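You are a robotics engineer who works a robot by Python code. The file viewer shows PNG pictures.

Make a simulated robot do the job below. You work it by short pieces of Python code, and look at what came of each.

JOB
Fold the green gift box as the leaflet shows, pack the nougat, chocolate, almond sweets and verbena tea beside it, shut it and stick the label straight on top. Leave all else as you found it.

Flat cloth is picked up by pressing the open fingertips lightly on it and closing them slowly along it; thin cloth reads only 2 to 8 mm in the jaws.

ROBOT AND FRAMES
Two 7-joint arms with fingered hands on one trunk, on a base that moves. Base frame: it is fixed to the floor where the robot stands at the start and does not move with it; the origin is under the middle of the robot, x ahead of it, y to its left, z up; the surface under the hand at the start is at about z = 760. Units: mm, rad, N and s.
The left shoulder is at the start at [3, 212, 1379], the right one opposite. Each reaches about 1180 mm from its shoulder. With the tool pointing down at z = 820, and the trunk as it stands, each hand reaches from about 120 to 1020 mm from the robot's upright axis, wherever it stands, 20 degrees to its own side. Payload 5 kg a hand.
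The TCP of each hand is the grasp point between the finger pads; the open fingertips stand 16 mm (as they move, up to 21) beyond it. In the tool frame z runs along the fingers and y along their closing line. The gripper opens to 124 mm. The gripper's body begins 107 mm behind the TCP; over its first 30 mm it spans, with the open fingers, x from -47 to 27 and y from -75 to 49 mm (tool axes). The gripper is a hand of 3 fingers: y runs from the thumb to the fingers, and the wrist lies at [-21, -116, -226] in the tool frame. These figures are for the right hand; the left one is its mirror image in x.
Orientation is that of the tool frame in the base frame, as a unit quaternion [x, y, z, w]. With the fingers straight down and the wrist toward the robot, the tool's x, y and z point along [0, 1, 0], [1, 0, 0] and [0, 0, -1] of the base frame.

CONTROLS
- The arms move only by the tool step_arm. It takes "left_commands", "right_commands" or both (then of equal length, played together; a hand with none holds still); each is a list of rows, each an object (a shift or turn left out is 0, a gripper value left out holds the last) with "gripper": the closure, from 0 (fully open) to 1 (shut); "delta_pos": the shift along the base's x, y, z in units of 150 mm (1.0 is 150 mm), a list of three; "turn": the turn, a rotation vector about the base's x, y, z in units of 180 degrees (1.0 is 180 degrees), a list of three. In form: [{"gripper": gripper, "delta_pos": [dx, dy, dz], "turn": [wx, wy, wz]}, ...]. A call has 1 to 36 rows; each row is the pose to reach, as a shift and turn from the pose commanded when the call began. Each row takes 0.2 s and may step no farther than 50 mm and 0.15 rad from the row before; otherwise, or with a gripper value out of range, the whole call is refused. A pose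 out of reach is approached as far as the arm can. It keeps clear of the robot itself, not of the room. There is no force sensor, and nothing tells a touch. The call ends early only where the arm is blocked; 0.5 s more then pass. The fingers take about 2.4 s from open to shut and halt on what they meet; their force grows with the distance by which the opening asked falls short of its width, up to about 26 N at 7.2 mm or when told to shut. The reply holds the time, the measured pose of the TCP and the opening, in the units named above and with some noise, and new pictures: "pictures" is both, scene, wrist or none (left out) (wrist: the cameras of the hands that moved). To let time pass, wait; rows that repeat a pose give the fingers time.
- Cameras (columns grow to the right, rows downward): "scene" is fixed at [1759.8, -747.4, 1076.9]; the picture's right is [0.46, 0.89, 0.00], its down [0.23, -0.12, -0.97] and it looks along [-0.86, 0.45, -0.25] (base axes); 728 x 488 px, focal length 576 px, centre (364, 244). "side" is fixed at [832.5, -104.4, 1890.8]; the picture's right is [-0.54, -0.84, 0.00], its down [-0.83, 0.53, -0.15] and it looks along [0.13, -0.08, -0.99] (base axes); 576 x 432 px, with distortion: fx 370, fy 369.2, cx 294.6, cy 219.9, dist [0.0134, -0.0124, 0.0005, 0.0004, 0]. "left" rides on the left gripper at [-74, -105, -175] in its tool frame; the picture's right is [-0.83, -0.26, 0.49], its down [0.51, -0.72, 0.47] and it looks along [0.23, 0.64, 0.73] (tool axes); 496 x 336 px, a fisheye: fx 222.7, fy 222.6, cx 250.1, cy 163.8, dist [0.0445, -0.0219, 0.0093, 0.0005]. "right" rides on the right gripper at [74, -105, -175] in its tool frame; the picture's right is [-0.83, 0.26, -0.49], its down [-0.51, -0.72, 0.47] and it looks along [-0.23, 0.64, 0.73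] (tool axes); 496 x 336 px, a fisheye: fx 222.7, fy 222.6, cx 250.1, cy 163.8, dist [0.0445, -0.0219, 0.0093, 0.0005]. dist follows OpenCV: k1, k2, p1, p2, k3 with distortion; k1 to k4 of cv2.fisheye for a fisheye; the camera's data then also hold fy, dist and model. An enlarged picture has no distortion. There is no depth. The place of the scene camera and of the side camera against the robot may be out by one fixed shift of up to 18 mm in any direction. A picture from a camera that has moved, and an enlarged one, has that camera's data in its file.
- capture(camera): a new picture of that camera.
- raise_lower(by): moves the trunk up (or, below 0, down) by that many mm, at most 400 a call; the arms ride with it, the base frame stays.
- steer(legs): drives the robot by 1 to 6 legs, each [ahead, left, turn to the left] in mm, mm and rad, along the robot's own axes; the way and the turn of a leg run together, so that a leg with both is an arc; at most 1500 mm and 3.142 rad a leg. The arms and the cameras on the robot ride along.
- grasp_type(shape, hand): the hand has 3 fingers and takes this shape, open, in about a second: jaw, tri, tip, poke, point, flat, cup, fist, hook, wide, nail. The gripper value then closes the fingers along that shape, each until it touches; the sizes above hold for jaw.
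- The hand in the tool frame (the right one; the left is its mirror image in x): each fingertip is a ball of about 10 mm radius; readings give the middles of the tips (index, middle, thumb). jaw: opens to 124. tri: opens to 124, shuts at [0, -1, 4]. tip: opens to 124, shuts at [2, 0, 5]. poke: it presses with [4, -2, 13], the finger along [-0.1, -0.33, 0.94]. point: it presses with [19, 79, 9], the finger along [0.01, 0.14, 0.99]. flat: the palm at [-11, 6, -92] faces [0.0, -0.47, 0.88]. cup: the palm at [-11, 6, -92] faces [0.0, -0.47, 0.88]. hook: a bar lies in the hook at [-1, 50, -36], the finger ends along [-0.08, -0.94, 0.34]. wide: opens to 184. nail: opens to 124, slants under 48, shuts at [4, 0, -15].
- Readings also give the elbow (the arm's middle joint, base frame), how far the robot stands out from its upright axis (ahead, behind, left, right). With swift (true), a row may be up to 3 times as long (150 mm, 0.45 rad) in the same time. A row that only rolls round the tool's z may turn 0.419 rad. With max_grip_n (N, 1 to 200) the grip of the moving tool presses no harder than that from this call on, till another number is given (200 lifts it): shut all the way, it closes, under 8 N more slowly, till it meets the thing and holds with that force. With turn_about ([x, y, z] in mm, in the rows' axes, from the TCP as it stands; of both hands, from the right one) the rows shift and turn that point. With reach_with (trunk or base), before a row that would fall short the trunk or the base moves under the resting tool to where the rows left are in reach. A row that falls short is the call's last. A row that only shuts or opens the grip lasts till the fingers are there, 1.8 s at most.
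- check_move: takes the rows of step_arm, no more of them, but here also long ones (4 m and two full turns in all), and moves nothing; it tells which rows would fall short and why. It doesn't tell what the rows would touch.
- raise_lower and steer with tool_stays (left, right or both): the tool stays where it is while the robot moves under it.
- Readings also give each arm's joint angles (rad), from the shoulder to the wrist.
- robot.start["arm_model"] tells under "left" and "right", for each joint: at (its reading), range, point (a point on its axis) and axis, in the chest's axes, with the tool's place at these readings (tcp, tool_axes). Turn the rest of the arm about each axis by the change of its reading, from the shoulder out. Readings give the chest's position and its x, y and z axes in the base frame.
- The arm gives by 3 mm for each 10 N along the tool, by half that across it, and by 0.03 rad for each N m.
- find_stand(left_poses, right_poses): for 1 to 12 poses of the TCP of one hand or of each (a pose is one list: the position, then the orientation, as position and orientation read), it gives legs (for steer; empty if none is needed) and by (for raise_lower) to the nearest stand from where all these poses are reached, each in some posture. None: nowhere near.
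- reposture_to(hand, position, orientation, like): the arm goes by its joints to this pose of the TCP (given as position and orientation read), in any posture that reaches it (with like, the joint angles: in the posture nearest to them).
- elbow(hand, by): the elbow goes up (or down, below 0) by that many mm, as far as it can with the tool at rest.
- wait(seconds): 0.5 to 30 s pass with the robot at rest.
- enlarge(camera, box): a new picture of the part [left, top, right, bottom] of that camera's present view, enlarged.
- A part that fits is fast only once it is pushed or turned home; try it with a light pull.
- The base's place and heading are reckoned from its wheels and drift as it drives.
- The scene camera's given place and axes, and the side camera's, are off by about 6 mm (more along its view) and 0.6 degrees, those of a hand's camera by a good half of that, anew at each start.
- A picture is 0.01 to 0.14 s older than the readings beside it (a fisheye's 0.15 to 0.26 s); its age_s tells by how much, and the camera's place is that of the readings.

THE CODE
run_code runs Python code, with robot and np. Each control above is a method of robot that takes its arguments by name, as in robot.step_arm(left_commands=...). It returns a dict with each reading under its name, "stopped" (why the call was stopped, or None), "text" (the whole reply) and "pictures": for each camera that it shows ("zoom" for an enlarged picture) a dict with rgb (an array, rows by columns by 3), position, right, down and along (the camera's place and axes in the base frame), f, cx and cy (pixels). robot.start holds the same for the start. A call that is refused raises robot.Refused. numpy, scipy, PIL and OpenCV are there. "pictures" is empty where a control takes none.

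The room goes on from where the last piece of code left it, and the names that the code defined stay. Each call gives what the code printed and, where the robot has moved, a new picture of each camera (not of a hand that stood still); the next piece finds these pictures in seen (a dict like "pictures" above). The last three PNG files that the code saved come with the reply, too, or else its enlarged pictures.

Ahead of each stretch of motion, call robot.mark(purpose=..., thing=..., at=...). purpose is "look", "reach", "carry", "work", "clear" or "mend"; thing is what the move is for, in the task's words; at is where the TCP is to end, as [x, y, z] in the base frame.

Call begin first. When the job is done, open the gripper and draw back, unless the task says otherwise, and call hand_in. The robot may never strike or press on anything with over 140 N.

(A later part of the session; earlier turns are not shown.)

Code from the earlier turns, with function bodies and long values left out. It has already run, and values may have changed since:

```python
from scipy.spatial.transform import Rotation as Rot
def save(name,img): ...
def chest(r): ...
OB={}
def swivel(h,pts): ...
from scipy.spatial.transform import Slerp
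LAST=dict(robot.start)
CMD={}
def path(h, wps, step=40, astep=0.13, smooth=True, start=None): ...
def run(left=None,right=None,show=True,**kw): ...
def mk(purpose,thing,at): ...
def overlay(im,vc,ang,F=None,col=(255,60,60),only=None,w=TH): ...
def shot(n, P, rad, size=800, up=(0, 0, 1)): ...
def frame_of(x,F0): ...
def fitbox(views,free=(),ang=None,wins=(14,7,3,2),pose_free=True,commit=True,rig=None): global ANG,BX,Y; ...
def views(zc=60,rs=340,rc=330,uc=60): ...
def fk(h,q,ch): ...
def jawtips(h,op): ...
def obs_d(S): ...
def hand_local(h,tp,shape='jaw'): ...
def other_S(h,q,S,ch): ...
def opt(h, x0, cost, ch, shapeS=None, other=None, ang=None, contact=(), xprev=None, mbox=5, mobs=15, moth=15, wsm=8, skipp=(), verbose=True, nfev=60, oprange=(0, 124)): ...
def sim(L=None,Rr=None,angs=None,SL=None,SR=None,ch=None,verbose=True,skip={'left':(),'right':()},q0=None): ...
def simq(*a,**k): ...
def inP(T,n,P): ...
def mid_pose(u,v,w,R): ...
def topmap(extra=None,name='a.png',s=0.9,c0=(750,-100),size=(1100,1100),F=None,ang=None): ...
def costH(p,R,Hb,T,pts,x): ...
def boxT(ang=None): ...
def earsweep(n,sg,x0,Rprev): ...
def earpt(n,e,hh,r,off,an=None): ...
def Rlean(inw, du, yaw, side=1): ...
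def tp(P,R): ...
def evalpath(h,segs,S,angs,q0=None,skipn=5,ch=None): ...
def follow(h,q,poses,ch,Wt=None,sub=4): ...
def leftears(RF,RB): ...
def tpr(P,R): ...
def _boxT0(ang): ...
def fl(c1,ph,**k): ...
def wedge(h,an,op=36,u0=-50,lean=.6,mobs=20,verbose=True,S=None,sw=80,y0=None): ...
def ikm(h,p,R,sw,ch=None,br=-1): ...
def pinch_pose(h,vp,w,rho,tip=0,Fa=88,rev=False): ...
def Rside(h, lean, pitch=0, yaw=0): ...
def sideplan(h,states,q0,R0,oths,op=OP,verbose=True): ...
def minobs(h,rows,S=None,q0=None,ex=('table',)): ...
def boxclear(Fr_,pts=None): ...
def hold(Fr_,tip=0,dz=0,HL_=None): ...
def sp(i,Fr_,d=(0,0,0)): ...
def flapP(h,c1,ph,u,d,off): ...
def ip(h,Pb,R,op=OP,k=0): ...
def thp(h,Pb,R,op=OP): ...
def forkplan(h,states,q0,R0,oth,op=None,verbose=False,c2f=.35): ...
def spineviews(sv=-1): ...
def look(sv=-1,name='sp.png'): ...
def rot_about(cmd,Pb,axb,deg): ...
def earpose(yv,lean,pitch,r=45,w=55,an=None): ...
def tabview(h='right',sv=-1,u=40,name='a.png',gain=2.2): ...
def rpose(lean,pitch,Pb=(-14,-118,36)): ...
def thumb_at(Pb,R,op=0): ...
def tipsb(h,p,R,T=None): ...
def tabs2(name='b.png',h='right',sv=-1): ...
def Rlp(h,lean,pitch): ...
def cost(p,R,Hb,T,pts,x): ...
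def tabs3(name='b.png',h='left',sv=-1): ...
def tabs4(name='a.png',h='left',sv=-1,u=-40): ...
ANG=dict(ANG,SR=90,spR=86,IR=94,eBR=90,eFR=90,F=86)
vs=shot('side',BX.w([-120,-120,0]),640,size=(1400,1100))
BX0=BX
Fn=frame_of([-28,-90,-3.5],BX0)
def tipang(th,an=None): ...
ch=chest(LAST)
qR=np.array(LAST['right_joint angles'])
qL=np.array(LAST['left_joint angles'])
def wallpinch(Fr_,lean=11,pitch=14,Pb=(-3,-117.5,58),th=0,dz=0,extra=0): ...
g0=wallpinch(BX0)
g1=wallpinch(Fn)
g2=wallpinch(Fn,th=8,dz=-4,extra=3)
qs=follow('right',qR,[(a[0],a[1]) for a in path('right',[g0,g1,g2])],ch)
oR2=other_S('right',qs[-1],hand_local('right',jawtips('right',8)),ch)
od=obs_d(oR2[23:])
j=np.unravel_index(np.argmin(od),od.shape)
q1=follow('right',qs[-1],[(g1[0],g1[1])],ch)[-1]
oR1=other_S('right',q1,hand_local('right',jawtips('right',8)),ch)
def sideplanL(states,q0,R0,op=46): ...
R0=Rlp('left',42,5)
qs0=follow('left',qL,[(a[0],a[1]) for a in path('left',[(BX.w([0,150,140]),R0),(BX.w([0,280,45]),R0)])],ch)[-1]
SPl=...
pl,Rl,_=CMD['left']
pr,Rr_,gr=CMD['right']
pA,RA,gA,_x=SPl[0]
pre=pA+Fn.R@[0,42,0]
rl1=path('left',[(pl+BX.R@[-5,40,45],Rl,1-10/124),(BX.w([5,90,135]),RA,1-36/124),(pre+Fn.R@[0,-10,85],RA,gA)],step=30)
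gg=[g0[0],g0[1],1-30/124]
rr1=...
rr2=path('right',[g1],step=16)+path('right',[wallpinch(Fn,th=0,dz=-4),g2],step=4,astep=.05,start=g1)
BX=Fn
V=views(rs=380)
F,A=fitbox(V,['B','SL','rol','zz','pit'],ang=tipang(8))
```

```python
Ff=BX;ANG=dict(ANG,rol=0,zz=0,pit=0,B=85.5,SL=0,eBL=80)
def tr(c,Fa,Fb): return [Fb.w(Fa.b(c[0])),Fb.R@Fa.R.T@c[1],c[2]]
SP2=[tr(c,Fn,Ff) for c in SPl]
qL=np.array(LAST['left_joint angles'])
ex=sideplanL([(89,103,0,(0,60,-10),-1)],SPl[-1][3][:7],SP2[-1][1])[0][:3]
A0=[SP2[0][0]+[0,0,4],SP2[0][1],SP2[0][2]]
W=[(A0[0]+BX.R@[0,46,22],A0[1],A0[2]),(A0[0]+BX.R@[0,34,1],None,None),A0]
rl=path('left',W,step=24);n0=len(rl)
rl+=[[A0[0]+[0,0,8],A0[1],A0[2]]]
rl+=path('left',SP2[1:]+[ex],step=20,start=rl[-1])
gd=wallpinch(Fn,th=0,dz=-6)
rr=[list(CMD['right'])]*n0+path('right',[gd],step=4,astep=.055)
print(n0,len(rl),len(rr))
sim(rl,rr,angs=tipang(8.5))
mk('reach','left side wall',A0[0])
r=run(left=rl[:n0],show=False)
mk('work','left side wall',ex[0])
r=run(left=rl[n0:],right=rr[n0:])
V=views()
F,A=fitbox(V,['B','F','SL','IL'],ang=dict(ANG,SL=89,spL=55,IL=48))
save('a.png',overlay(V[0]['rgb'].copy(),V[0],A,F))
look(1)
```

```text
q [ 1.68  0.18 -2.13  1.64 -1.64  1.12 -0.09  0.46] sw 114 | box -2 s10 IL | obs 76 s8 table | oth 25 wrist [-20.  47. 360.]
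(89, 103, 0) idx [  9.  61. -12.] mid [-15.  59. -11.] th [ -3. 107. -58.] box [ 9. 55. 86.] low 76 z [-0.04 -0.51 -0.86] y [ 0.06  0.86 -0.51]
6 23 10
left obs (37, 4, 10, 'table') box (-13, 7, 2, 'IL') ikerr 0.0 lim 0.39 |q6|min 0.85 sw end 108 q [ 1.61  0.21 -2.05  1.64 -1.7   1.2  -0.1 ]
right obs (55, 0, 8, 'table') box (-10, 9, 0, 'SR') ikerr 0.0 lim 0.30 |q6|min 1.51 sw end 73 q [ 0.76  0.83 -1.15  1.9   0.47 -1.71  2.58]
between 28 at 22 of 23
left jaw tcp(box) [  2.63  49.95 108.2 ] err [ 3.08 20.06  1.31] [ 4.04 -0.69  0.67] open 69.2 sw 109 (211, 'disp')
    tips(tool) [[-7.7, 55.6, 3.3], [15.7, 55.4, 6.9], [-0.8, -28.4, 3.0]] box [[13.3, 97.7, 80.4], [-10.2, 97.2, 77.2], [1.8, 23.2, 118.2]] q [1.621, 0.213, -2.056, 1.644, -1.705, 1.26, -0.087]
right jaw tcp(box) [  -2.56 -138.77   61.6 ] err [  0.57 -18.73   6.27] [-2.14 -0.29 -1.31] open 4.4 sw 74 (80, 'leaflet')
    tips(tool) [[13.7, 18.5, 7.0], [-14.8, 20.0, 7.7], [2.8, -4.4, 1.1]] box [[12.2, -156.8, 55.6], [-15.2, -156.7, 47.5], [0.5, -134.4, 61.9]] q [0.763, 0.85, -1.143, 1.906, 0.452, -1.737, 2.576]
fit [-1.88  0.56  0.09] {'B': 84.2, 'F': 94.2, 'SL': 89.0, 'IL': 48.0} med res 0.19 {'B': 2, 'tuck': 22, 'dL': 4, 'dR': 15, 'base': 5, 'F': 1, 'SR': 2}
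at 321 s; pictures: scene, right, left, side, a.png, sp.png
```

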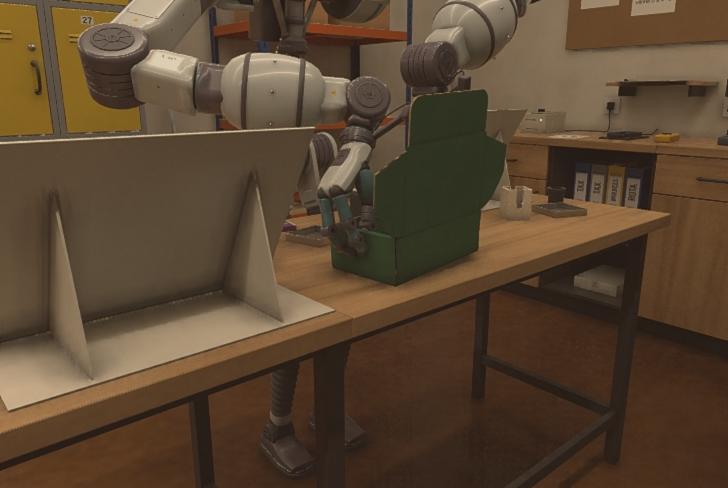

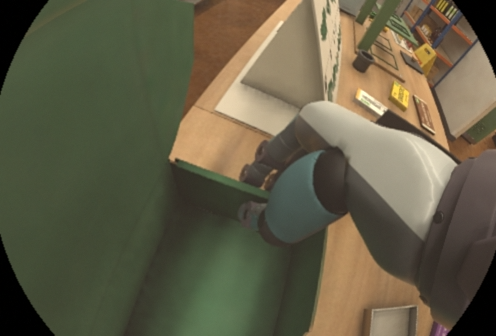

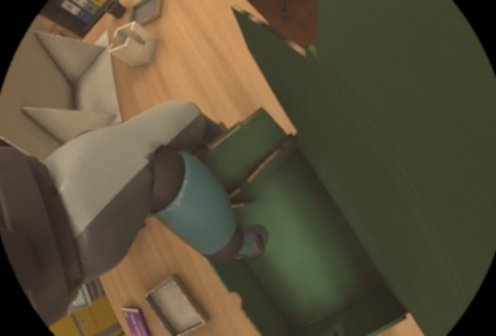

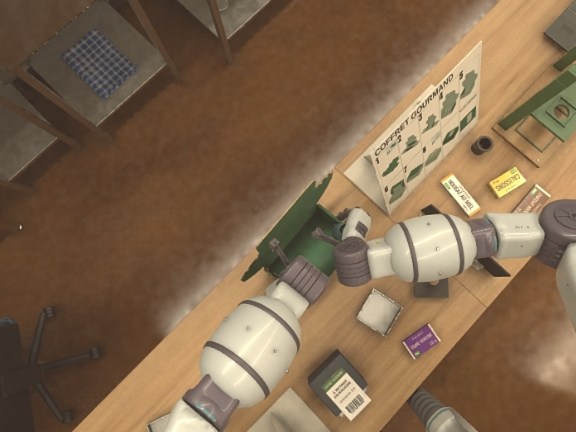

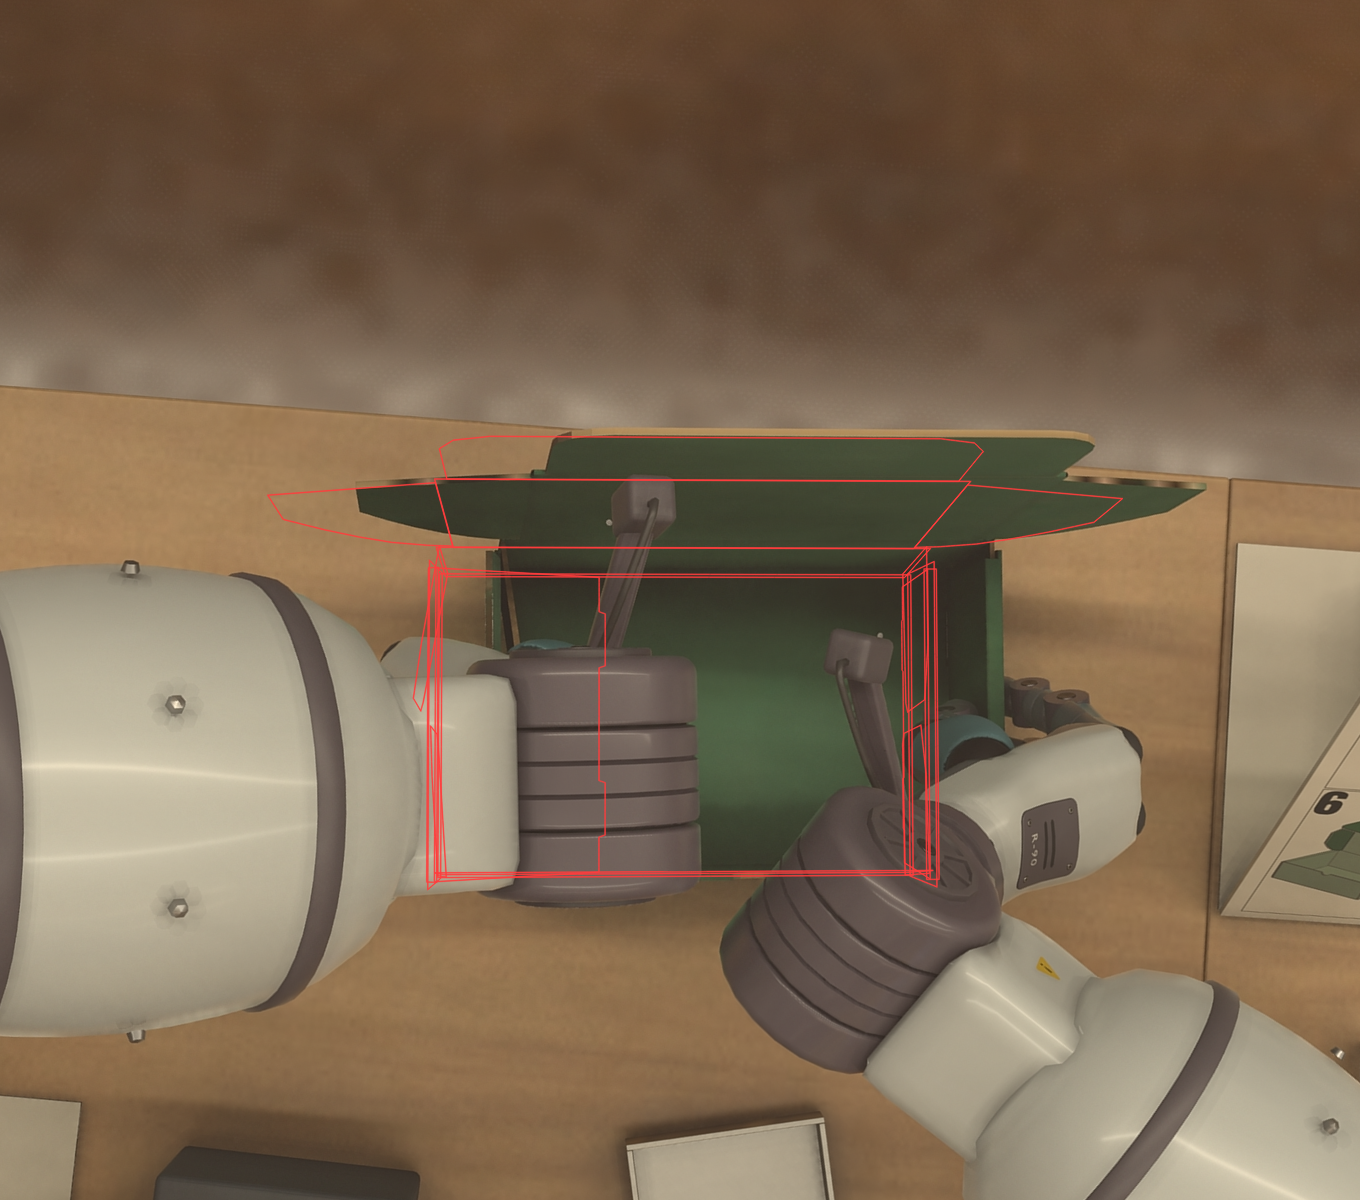

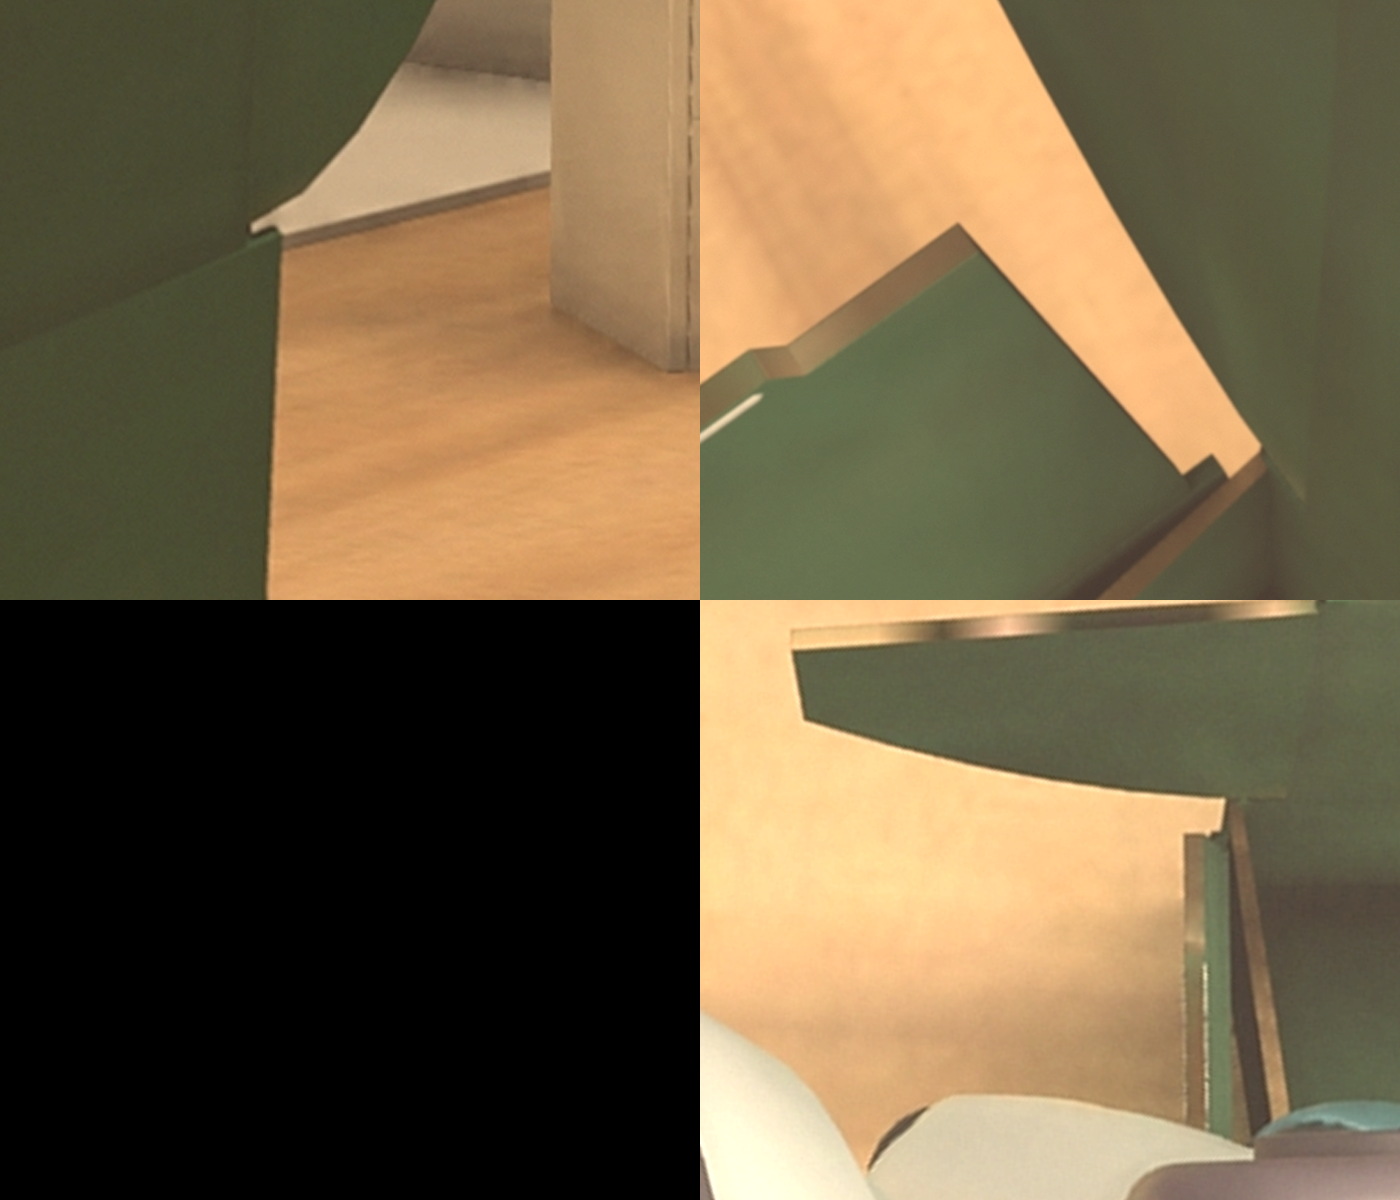

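```python
BX=Ff;ANG=dict(ANG,F=86,B=85.5)
RA=SP2[0][1];gA=SP2[0][2]
def fing_at(Pb,R,op=46): 
    t=jawtips('left',op);return [BX.w(Pb)-R@((t[0]+t[1])/2),R,1-op/124]
pl,Rl,gl=CMD['left']
Rm=Slerp([0,1],Rot.from_matrix([Rl,RA]))(.4).as_matrix()
rl=path('left',[fing_at([-2,100,82],Rl),fing_at([0,140,80],Rm),fing_at([0,228,84],RA)],step=22)
mk('mend','left side wall',rl[-1][0])
r=run(left=rl)
V=views(rs=360)
F,A=fitbox(V,['B','F','SL','spL'],ang=dict(ANG,SL=52,spL=0,IL=0))
save('a.png',overlay(V[0]['rgb'].copy(),V[0],A,F));save('b.png',overlay(V[1]['rgb'].copy(),V[1],A,F))
tabview(name='c.png')
```

```text
left jaw tcp(box) [  1.91 208.78 107.9 ] err [ 0.85  1.91 -1.86] [-0.01 -0.25  0.1 ] open 44.5 sw 110 (134, 'lcup')
    tips(tool) [[-7.2, 32.6, 4.7], [16.0, 33.7, 4.9], [0.1, -34.4, 4.3]] box [[12.0, 229.8, 83.5], [-10.9, 230.6, 80.0], [-0.6, 180.4, 127.6]] q [1.627, 0.668, -2.124, 1.941, -1.974, 0.942, -0.096]
right jaw tcp(box) [  -2.1  -121.74   60.6 ] err [ 1.03 -1.71  5.27] [-0.09 -0.4   0.01] open 4.9 sw 73 (93, 'leaflet')
    tips(tool) [[9.4, 11.6, 5.7], [-15.8, 14.1, 5.9], [0.9, -12.0, 1.3]] box [[8.5, -132.5, 55.4], [-15.8, -133.9, 48.4], [-1.0, -109.8, 61.8]] q [0.759, 0.836, -1.141, 1.913, 0.461, -1.716, 2.574]
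fit [ 1.7  -2.8   1.52] {'B': 85.1, 'F': 88.3, 'SL': 60.8, 'spL': -5.4} med res 0.57 {'F': 12, 'B': 5, 'lid': 3, 'tuck': 50, 'dL': 50, 'SL': 22, 'IL': 40, 'dR': 41, 'SR': 13, 'spR': 10, 'eFR': 3}
at 324 s; pictures: scene, right, left, side, a.png, b.png, c.png
```

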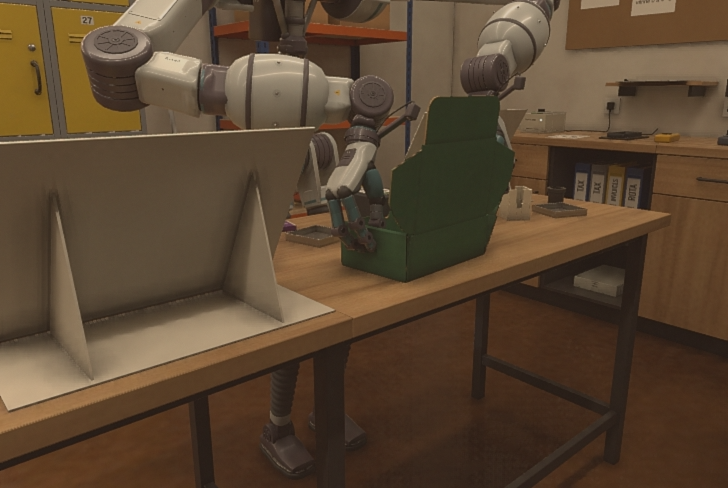

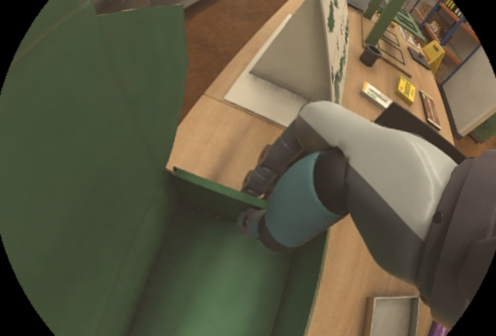

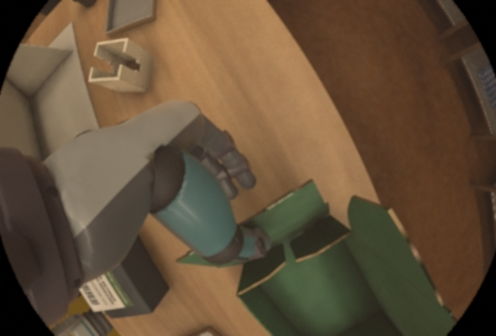

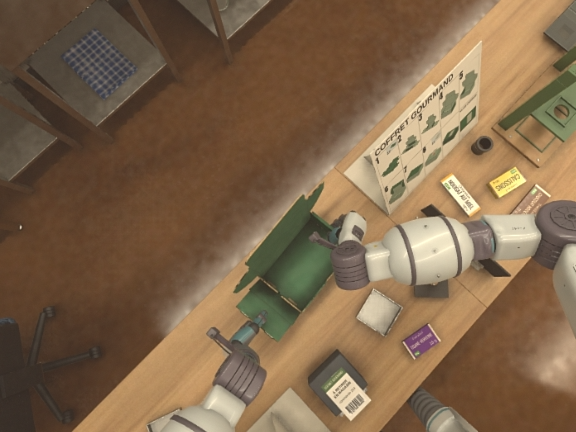

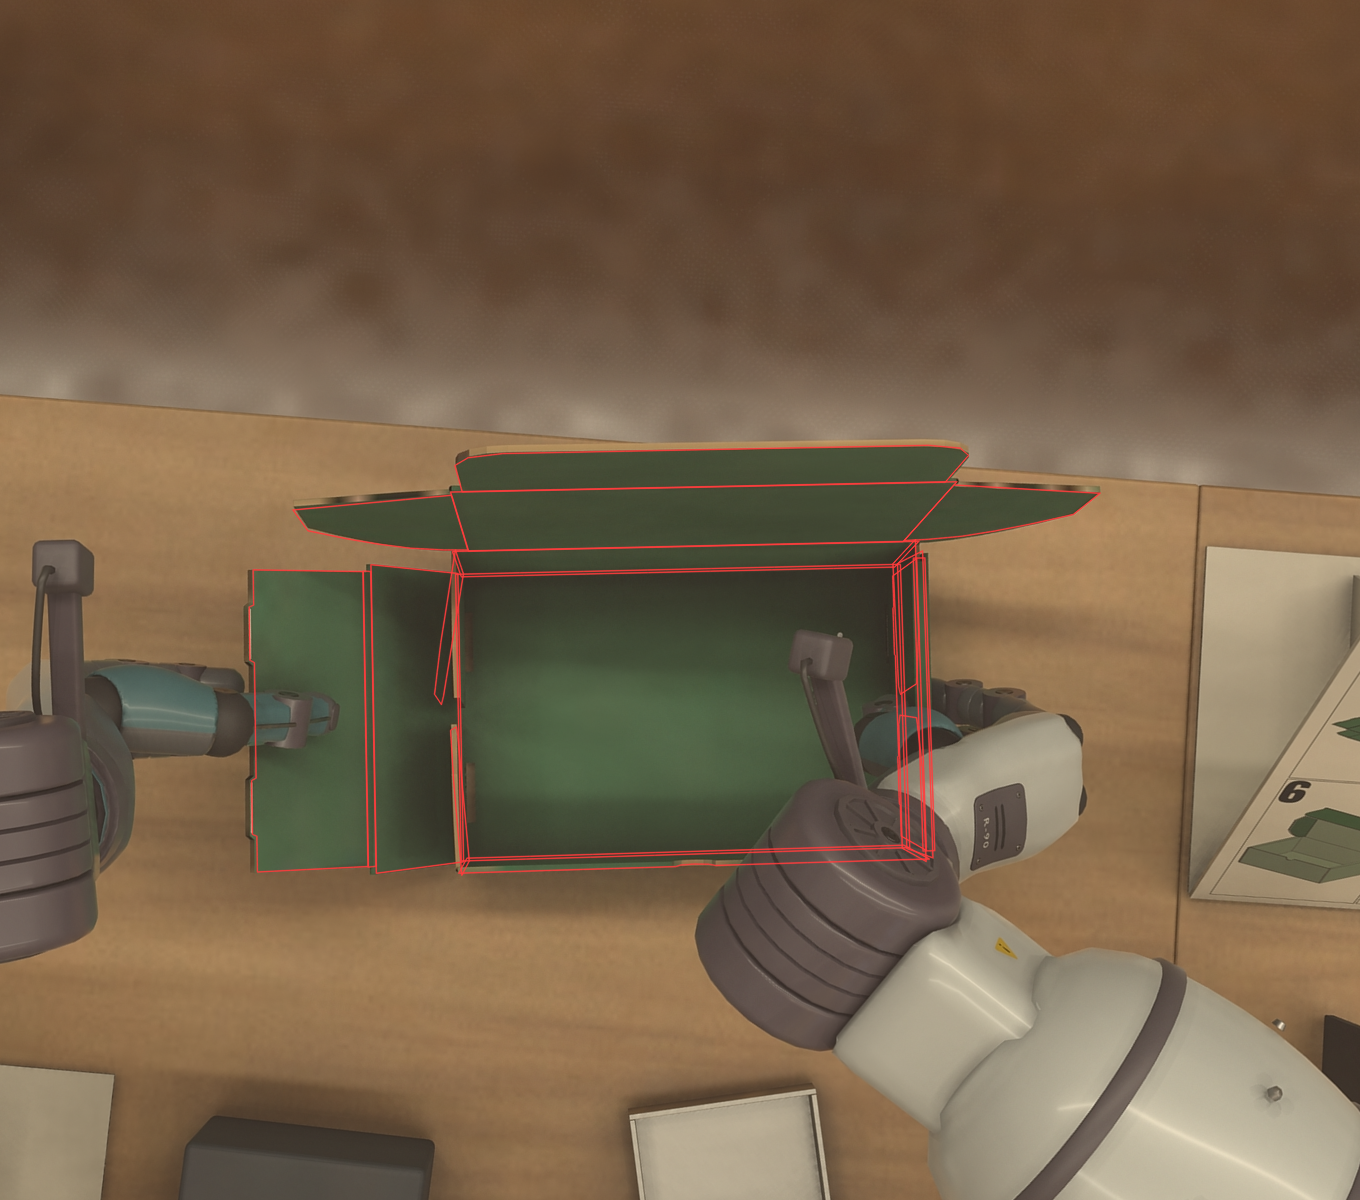

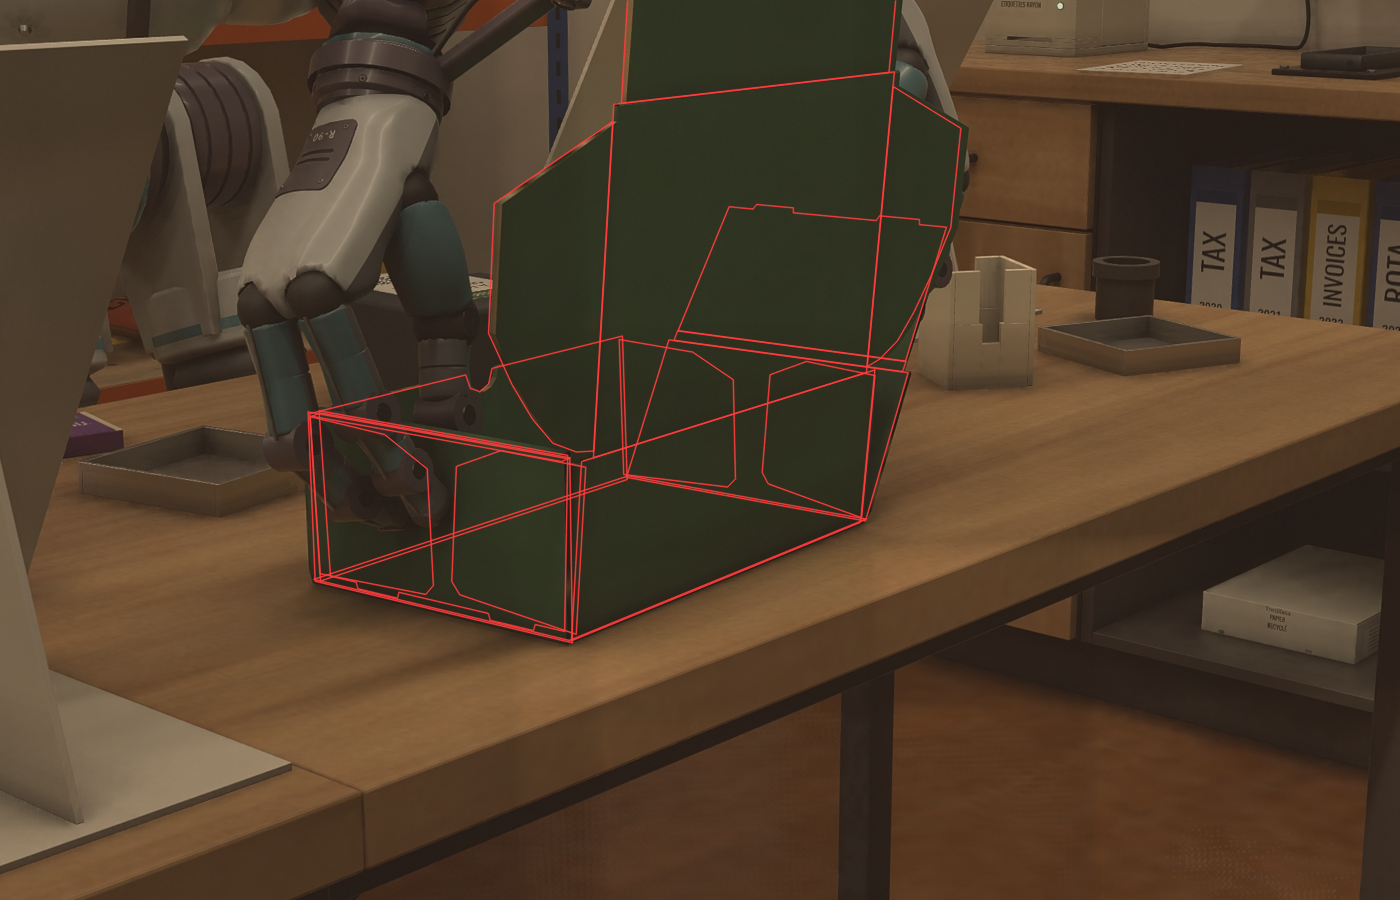

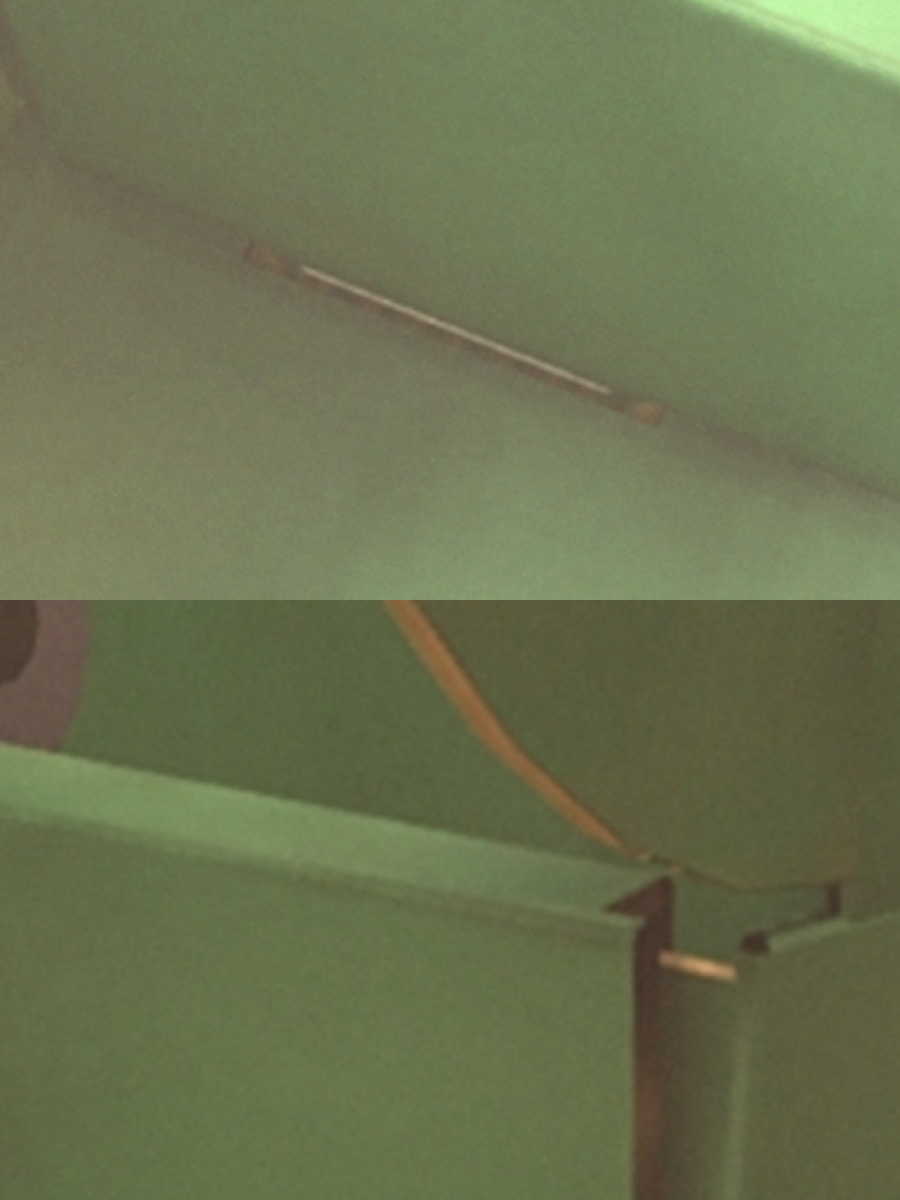

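```python
ANG=dict(ANG,eBL=89,eFL=88)
def fl_pt(c1,ph,d,off,u=0,f2=.6):
    T=boxT(dict(ANG,SL=c1,spL=ph*f2,IL=ph*(1-f2)))['IL'];return T[0]@np.array([u,208.5+d,-off])+T[1]
RA=Rlp('left',42,4)
sts=[(61,-5,66,18),(64,-2,69,10),(76,10,67,10),(88,28,65,10),(91,50,63,10)]
W=[fing_at(fl_pt(*s),RA) for s in sts]
print([fl_pt(*s).round() for s in sts])
rl=path('left',W,step=16)
pr,Rr_,_=CMD['right'];rr=[[pr+[0,0,-2.5],Rr_,1.]]
sim(rl,rr)
mk('work','left side wall',rl[-1][0])
t0=LAST['time'] if 'time' in LAST else None
r=run(left=rl,right=rr)
V=views()
F,A=fitbox(V,['SL','spL','rol','zz'],ang=dict(ANG,SL=90,spL=25,IL=20),commit=False)
save('a.png',overlay(V[0]['rgb'].copy(),V[0],A,F))
look(1)
```

```text
[array([  0., 217., 122.]), array([  0., 202., 136.]), array([  0., 158., 152.]), array([  0., 104., 152.]), array([  0.,  75., 136.])]
left obs (105, 0, 10, 'table') box (-11, 3, 8, 'IL') ikerr 0.0 lim 0.45 |q6|min 0.97 sw end 106 q [ 1.65  0.38 -2.01  1.85 -1.84  1.06  0.06]
right obs (52, 0, 8, 'table') box (-7, 0, 8, 'SR') ikerr 0.0 lim 0.30 |q6|min 1.71 sw end 73 q [ 0.75  0.83 -1.15  1.9   0.46 -1.71  2.57]
between 69 at 12 of 13
left jaw tcp(box) [  0.62  57.93 160.6 ] err [-0.98  4.42 -1.56] [-0.04 -0.39 -0.24] open 46.4 sw 106 (198, 'lstand')
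    tips(tool) [[-7.2, 32.6, 4.7], [15.1, 31.9, 3.6], [0.1, -34.4, 4.3]] box [[10.4, 79.0, 136.1], [-11.9, 79.3, 135.2], [-1.6, 29.5, 180.3]] q [1.648, 0.393, -2.005, 1.852, -1.855, 1.068, 0.059]
right jaw tcp(box) [  -7.39 -119.18   60.5 ] err [ 0.54 -2.11  7.67] [-0.22 -0.48 -0.13] open 4.0 sw 73 (93, 'leaflet')
    tips(tool) [[10.9, 11.7, 5.7], [-15.8, 14.1, 5.9], [0.9, -12.0, 1.3]] box [[4.4, -130.5, 55.7], [-21.4, -131.0, 48.3], [-5.9, -107.2, 61.7]] q [0.757, 0.838, -1.141, 1.913, 0.459, -1.716, 2.576]
fit [-0.12  0.34 -0.06] {'SL': 90.0, 'spL': 25.0, 'rol': -0.8, 'zz': 1.1} med res 0.47 {'F': 11, 'B': 3, 'lid': 5, 'tuck': 51, 'dL': 50, 'dR': 38, 'SR': 12, 'spR': 9, 'eBL': 1, 'eFR': 3}
at 327 s; pictures: scene, left, side, a.png, sp.png
```

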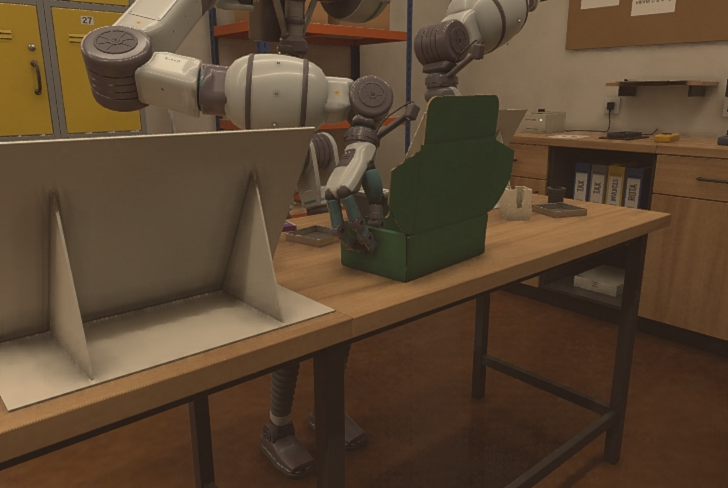

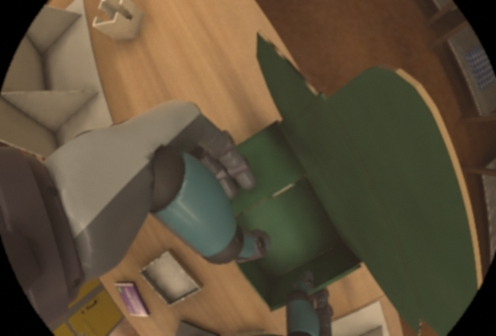

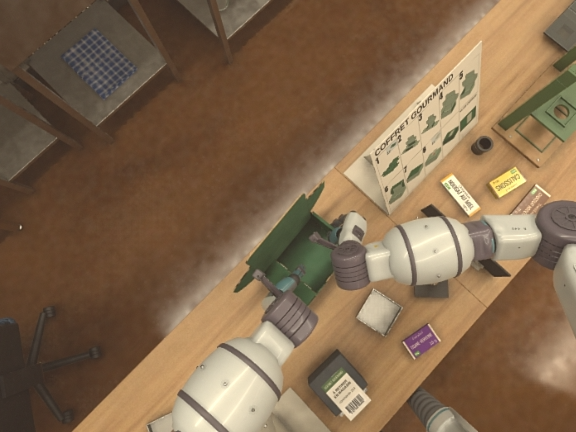

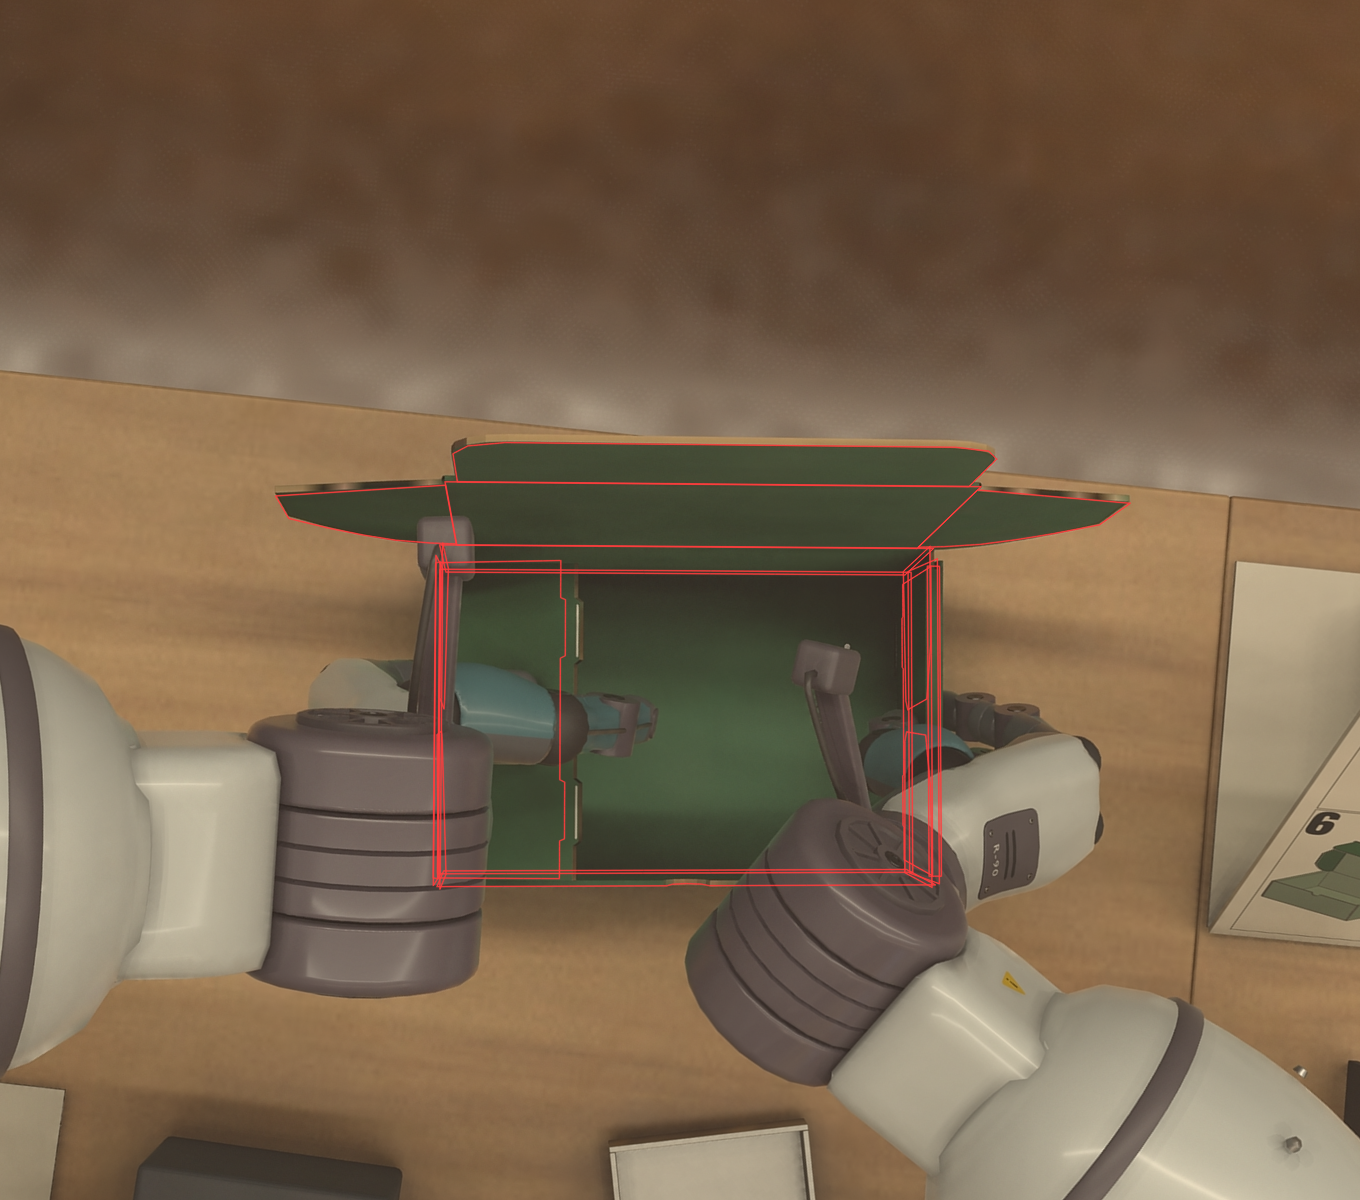

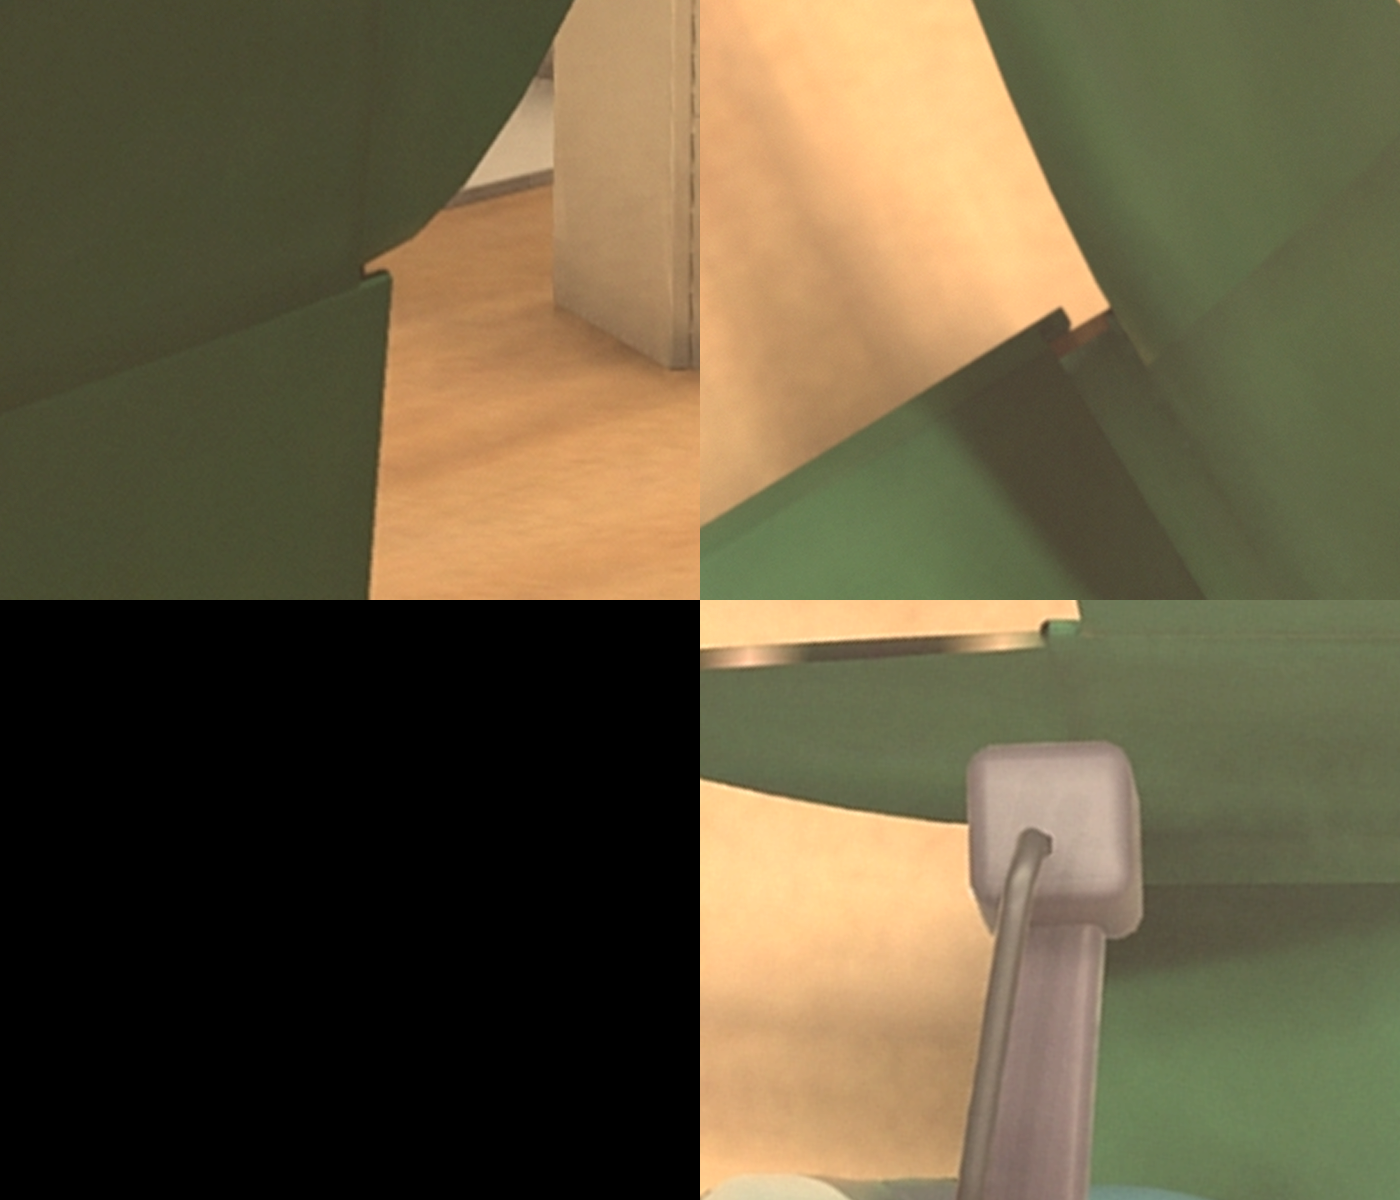

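```python
W=[fing_at(fl_pt(91,70,62,10),RA),fing_at(fl_pt(90,88,61,10),Rlp('left',38,2)),fing_at(fl_pt(89,104,60,11),Rlp('left',32,0))]
rl=path('left',W,step=14)
sim(rl,None)
mk('work','left side wall',rl[-1][0])
r=run(left=rl)
def lookL(name='sp.png'):
    v2=shot('left',BX.w([72,119,82]),22,size=(700,600));v3=shot('right',BX.w([-60,115,78]),45,size=(700,600));v4=shot('side',BX.w([-55,115,80]),35,size=(700,600));v1=shot('right',BX.w([62,115,78]),45,size=(700,600))
    save(name,np.clip(np.vstack([np.hstack([v1['rgb'],v2['rgb']]),np.hstack([v3['rgb'],v4['rgb']])])*1.8,0,255).astype(np.uint8))
lookL()
```

```text
left obs (94, 4, 8, 'table') box (9, 4, 32, 'tuck') ikerr 0.0 lim 0.54 |q6|min 1.06 sw end 106 q [ 1.59  0.22 -2.03  1.63 -1.71  1.19 -0.02]
right obs (51, 0, 8, 'table') box (-4, 0, 0, 'SR') ikerr 0.0 lim 0.30 |q6|min 1.71 sw end 73 q [ 0.75  0.83 -1.15  1.9   0.46 -1.71  2.57]
between 30 at 4 of 5
left jaw tcp(box) [  3.3   32.84 104.8 ] err [-0.7   2.18 -0.83] [-0.09  0.06 -0.2 ] open 45.7 sw 107 (203, 'disp')
    tips(tool) [[-7.8, 32.1, 5.3], [15.9, 32.2, 3.9], [0.1, -34.4, 4.3]] box [[11.2, 57.2, 83.2], [-12.5, 58.1, 84.4], [3.1, 1.4, 119.4]] q [1.592, 0.225, -2.03, 1.634, -1.705, 1.187, -0.026]
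right jaw tcp(box) [  -6.37 -118.05   60.5 ] err [ 1.56 -0.98  7.67] [-0.2  -0.37 -0.11] open 4.0 sw 73 (94, 'leaflet')
    tips(tool) [[10.9, 11.7, 5.7], [-15.6, 13.7, 6.5], [0.9, -12.0, 1.3]] box [[5.4, -129.3, 55.7], [-20.0, -129.3, 47.9], [-4.9, -106.1, 61.7]] q [0.757, 0.834, -1.141, 1.911, 0.459, -1.717, 2.576]
at 329 s; pictures: scene, left, side, sp.png
```

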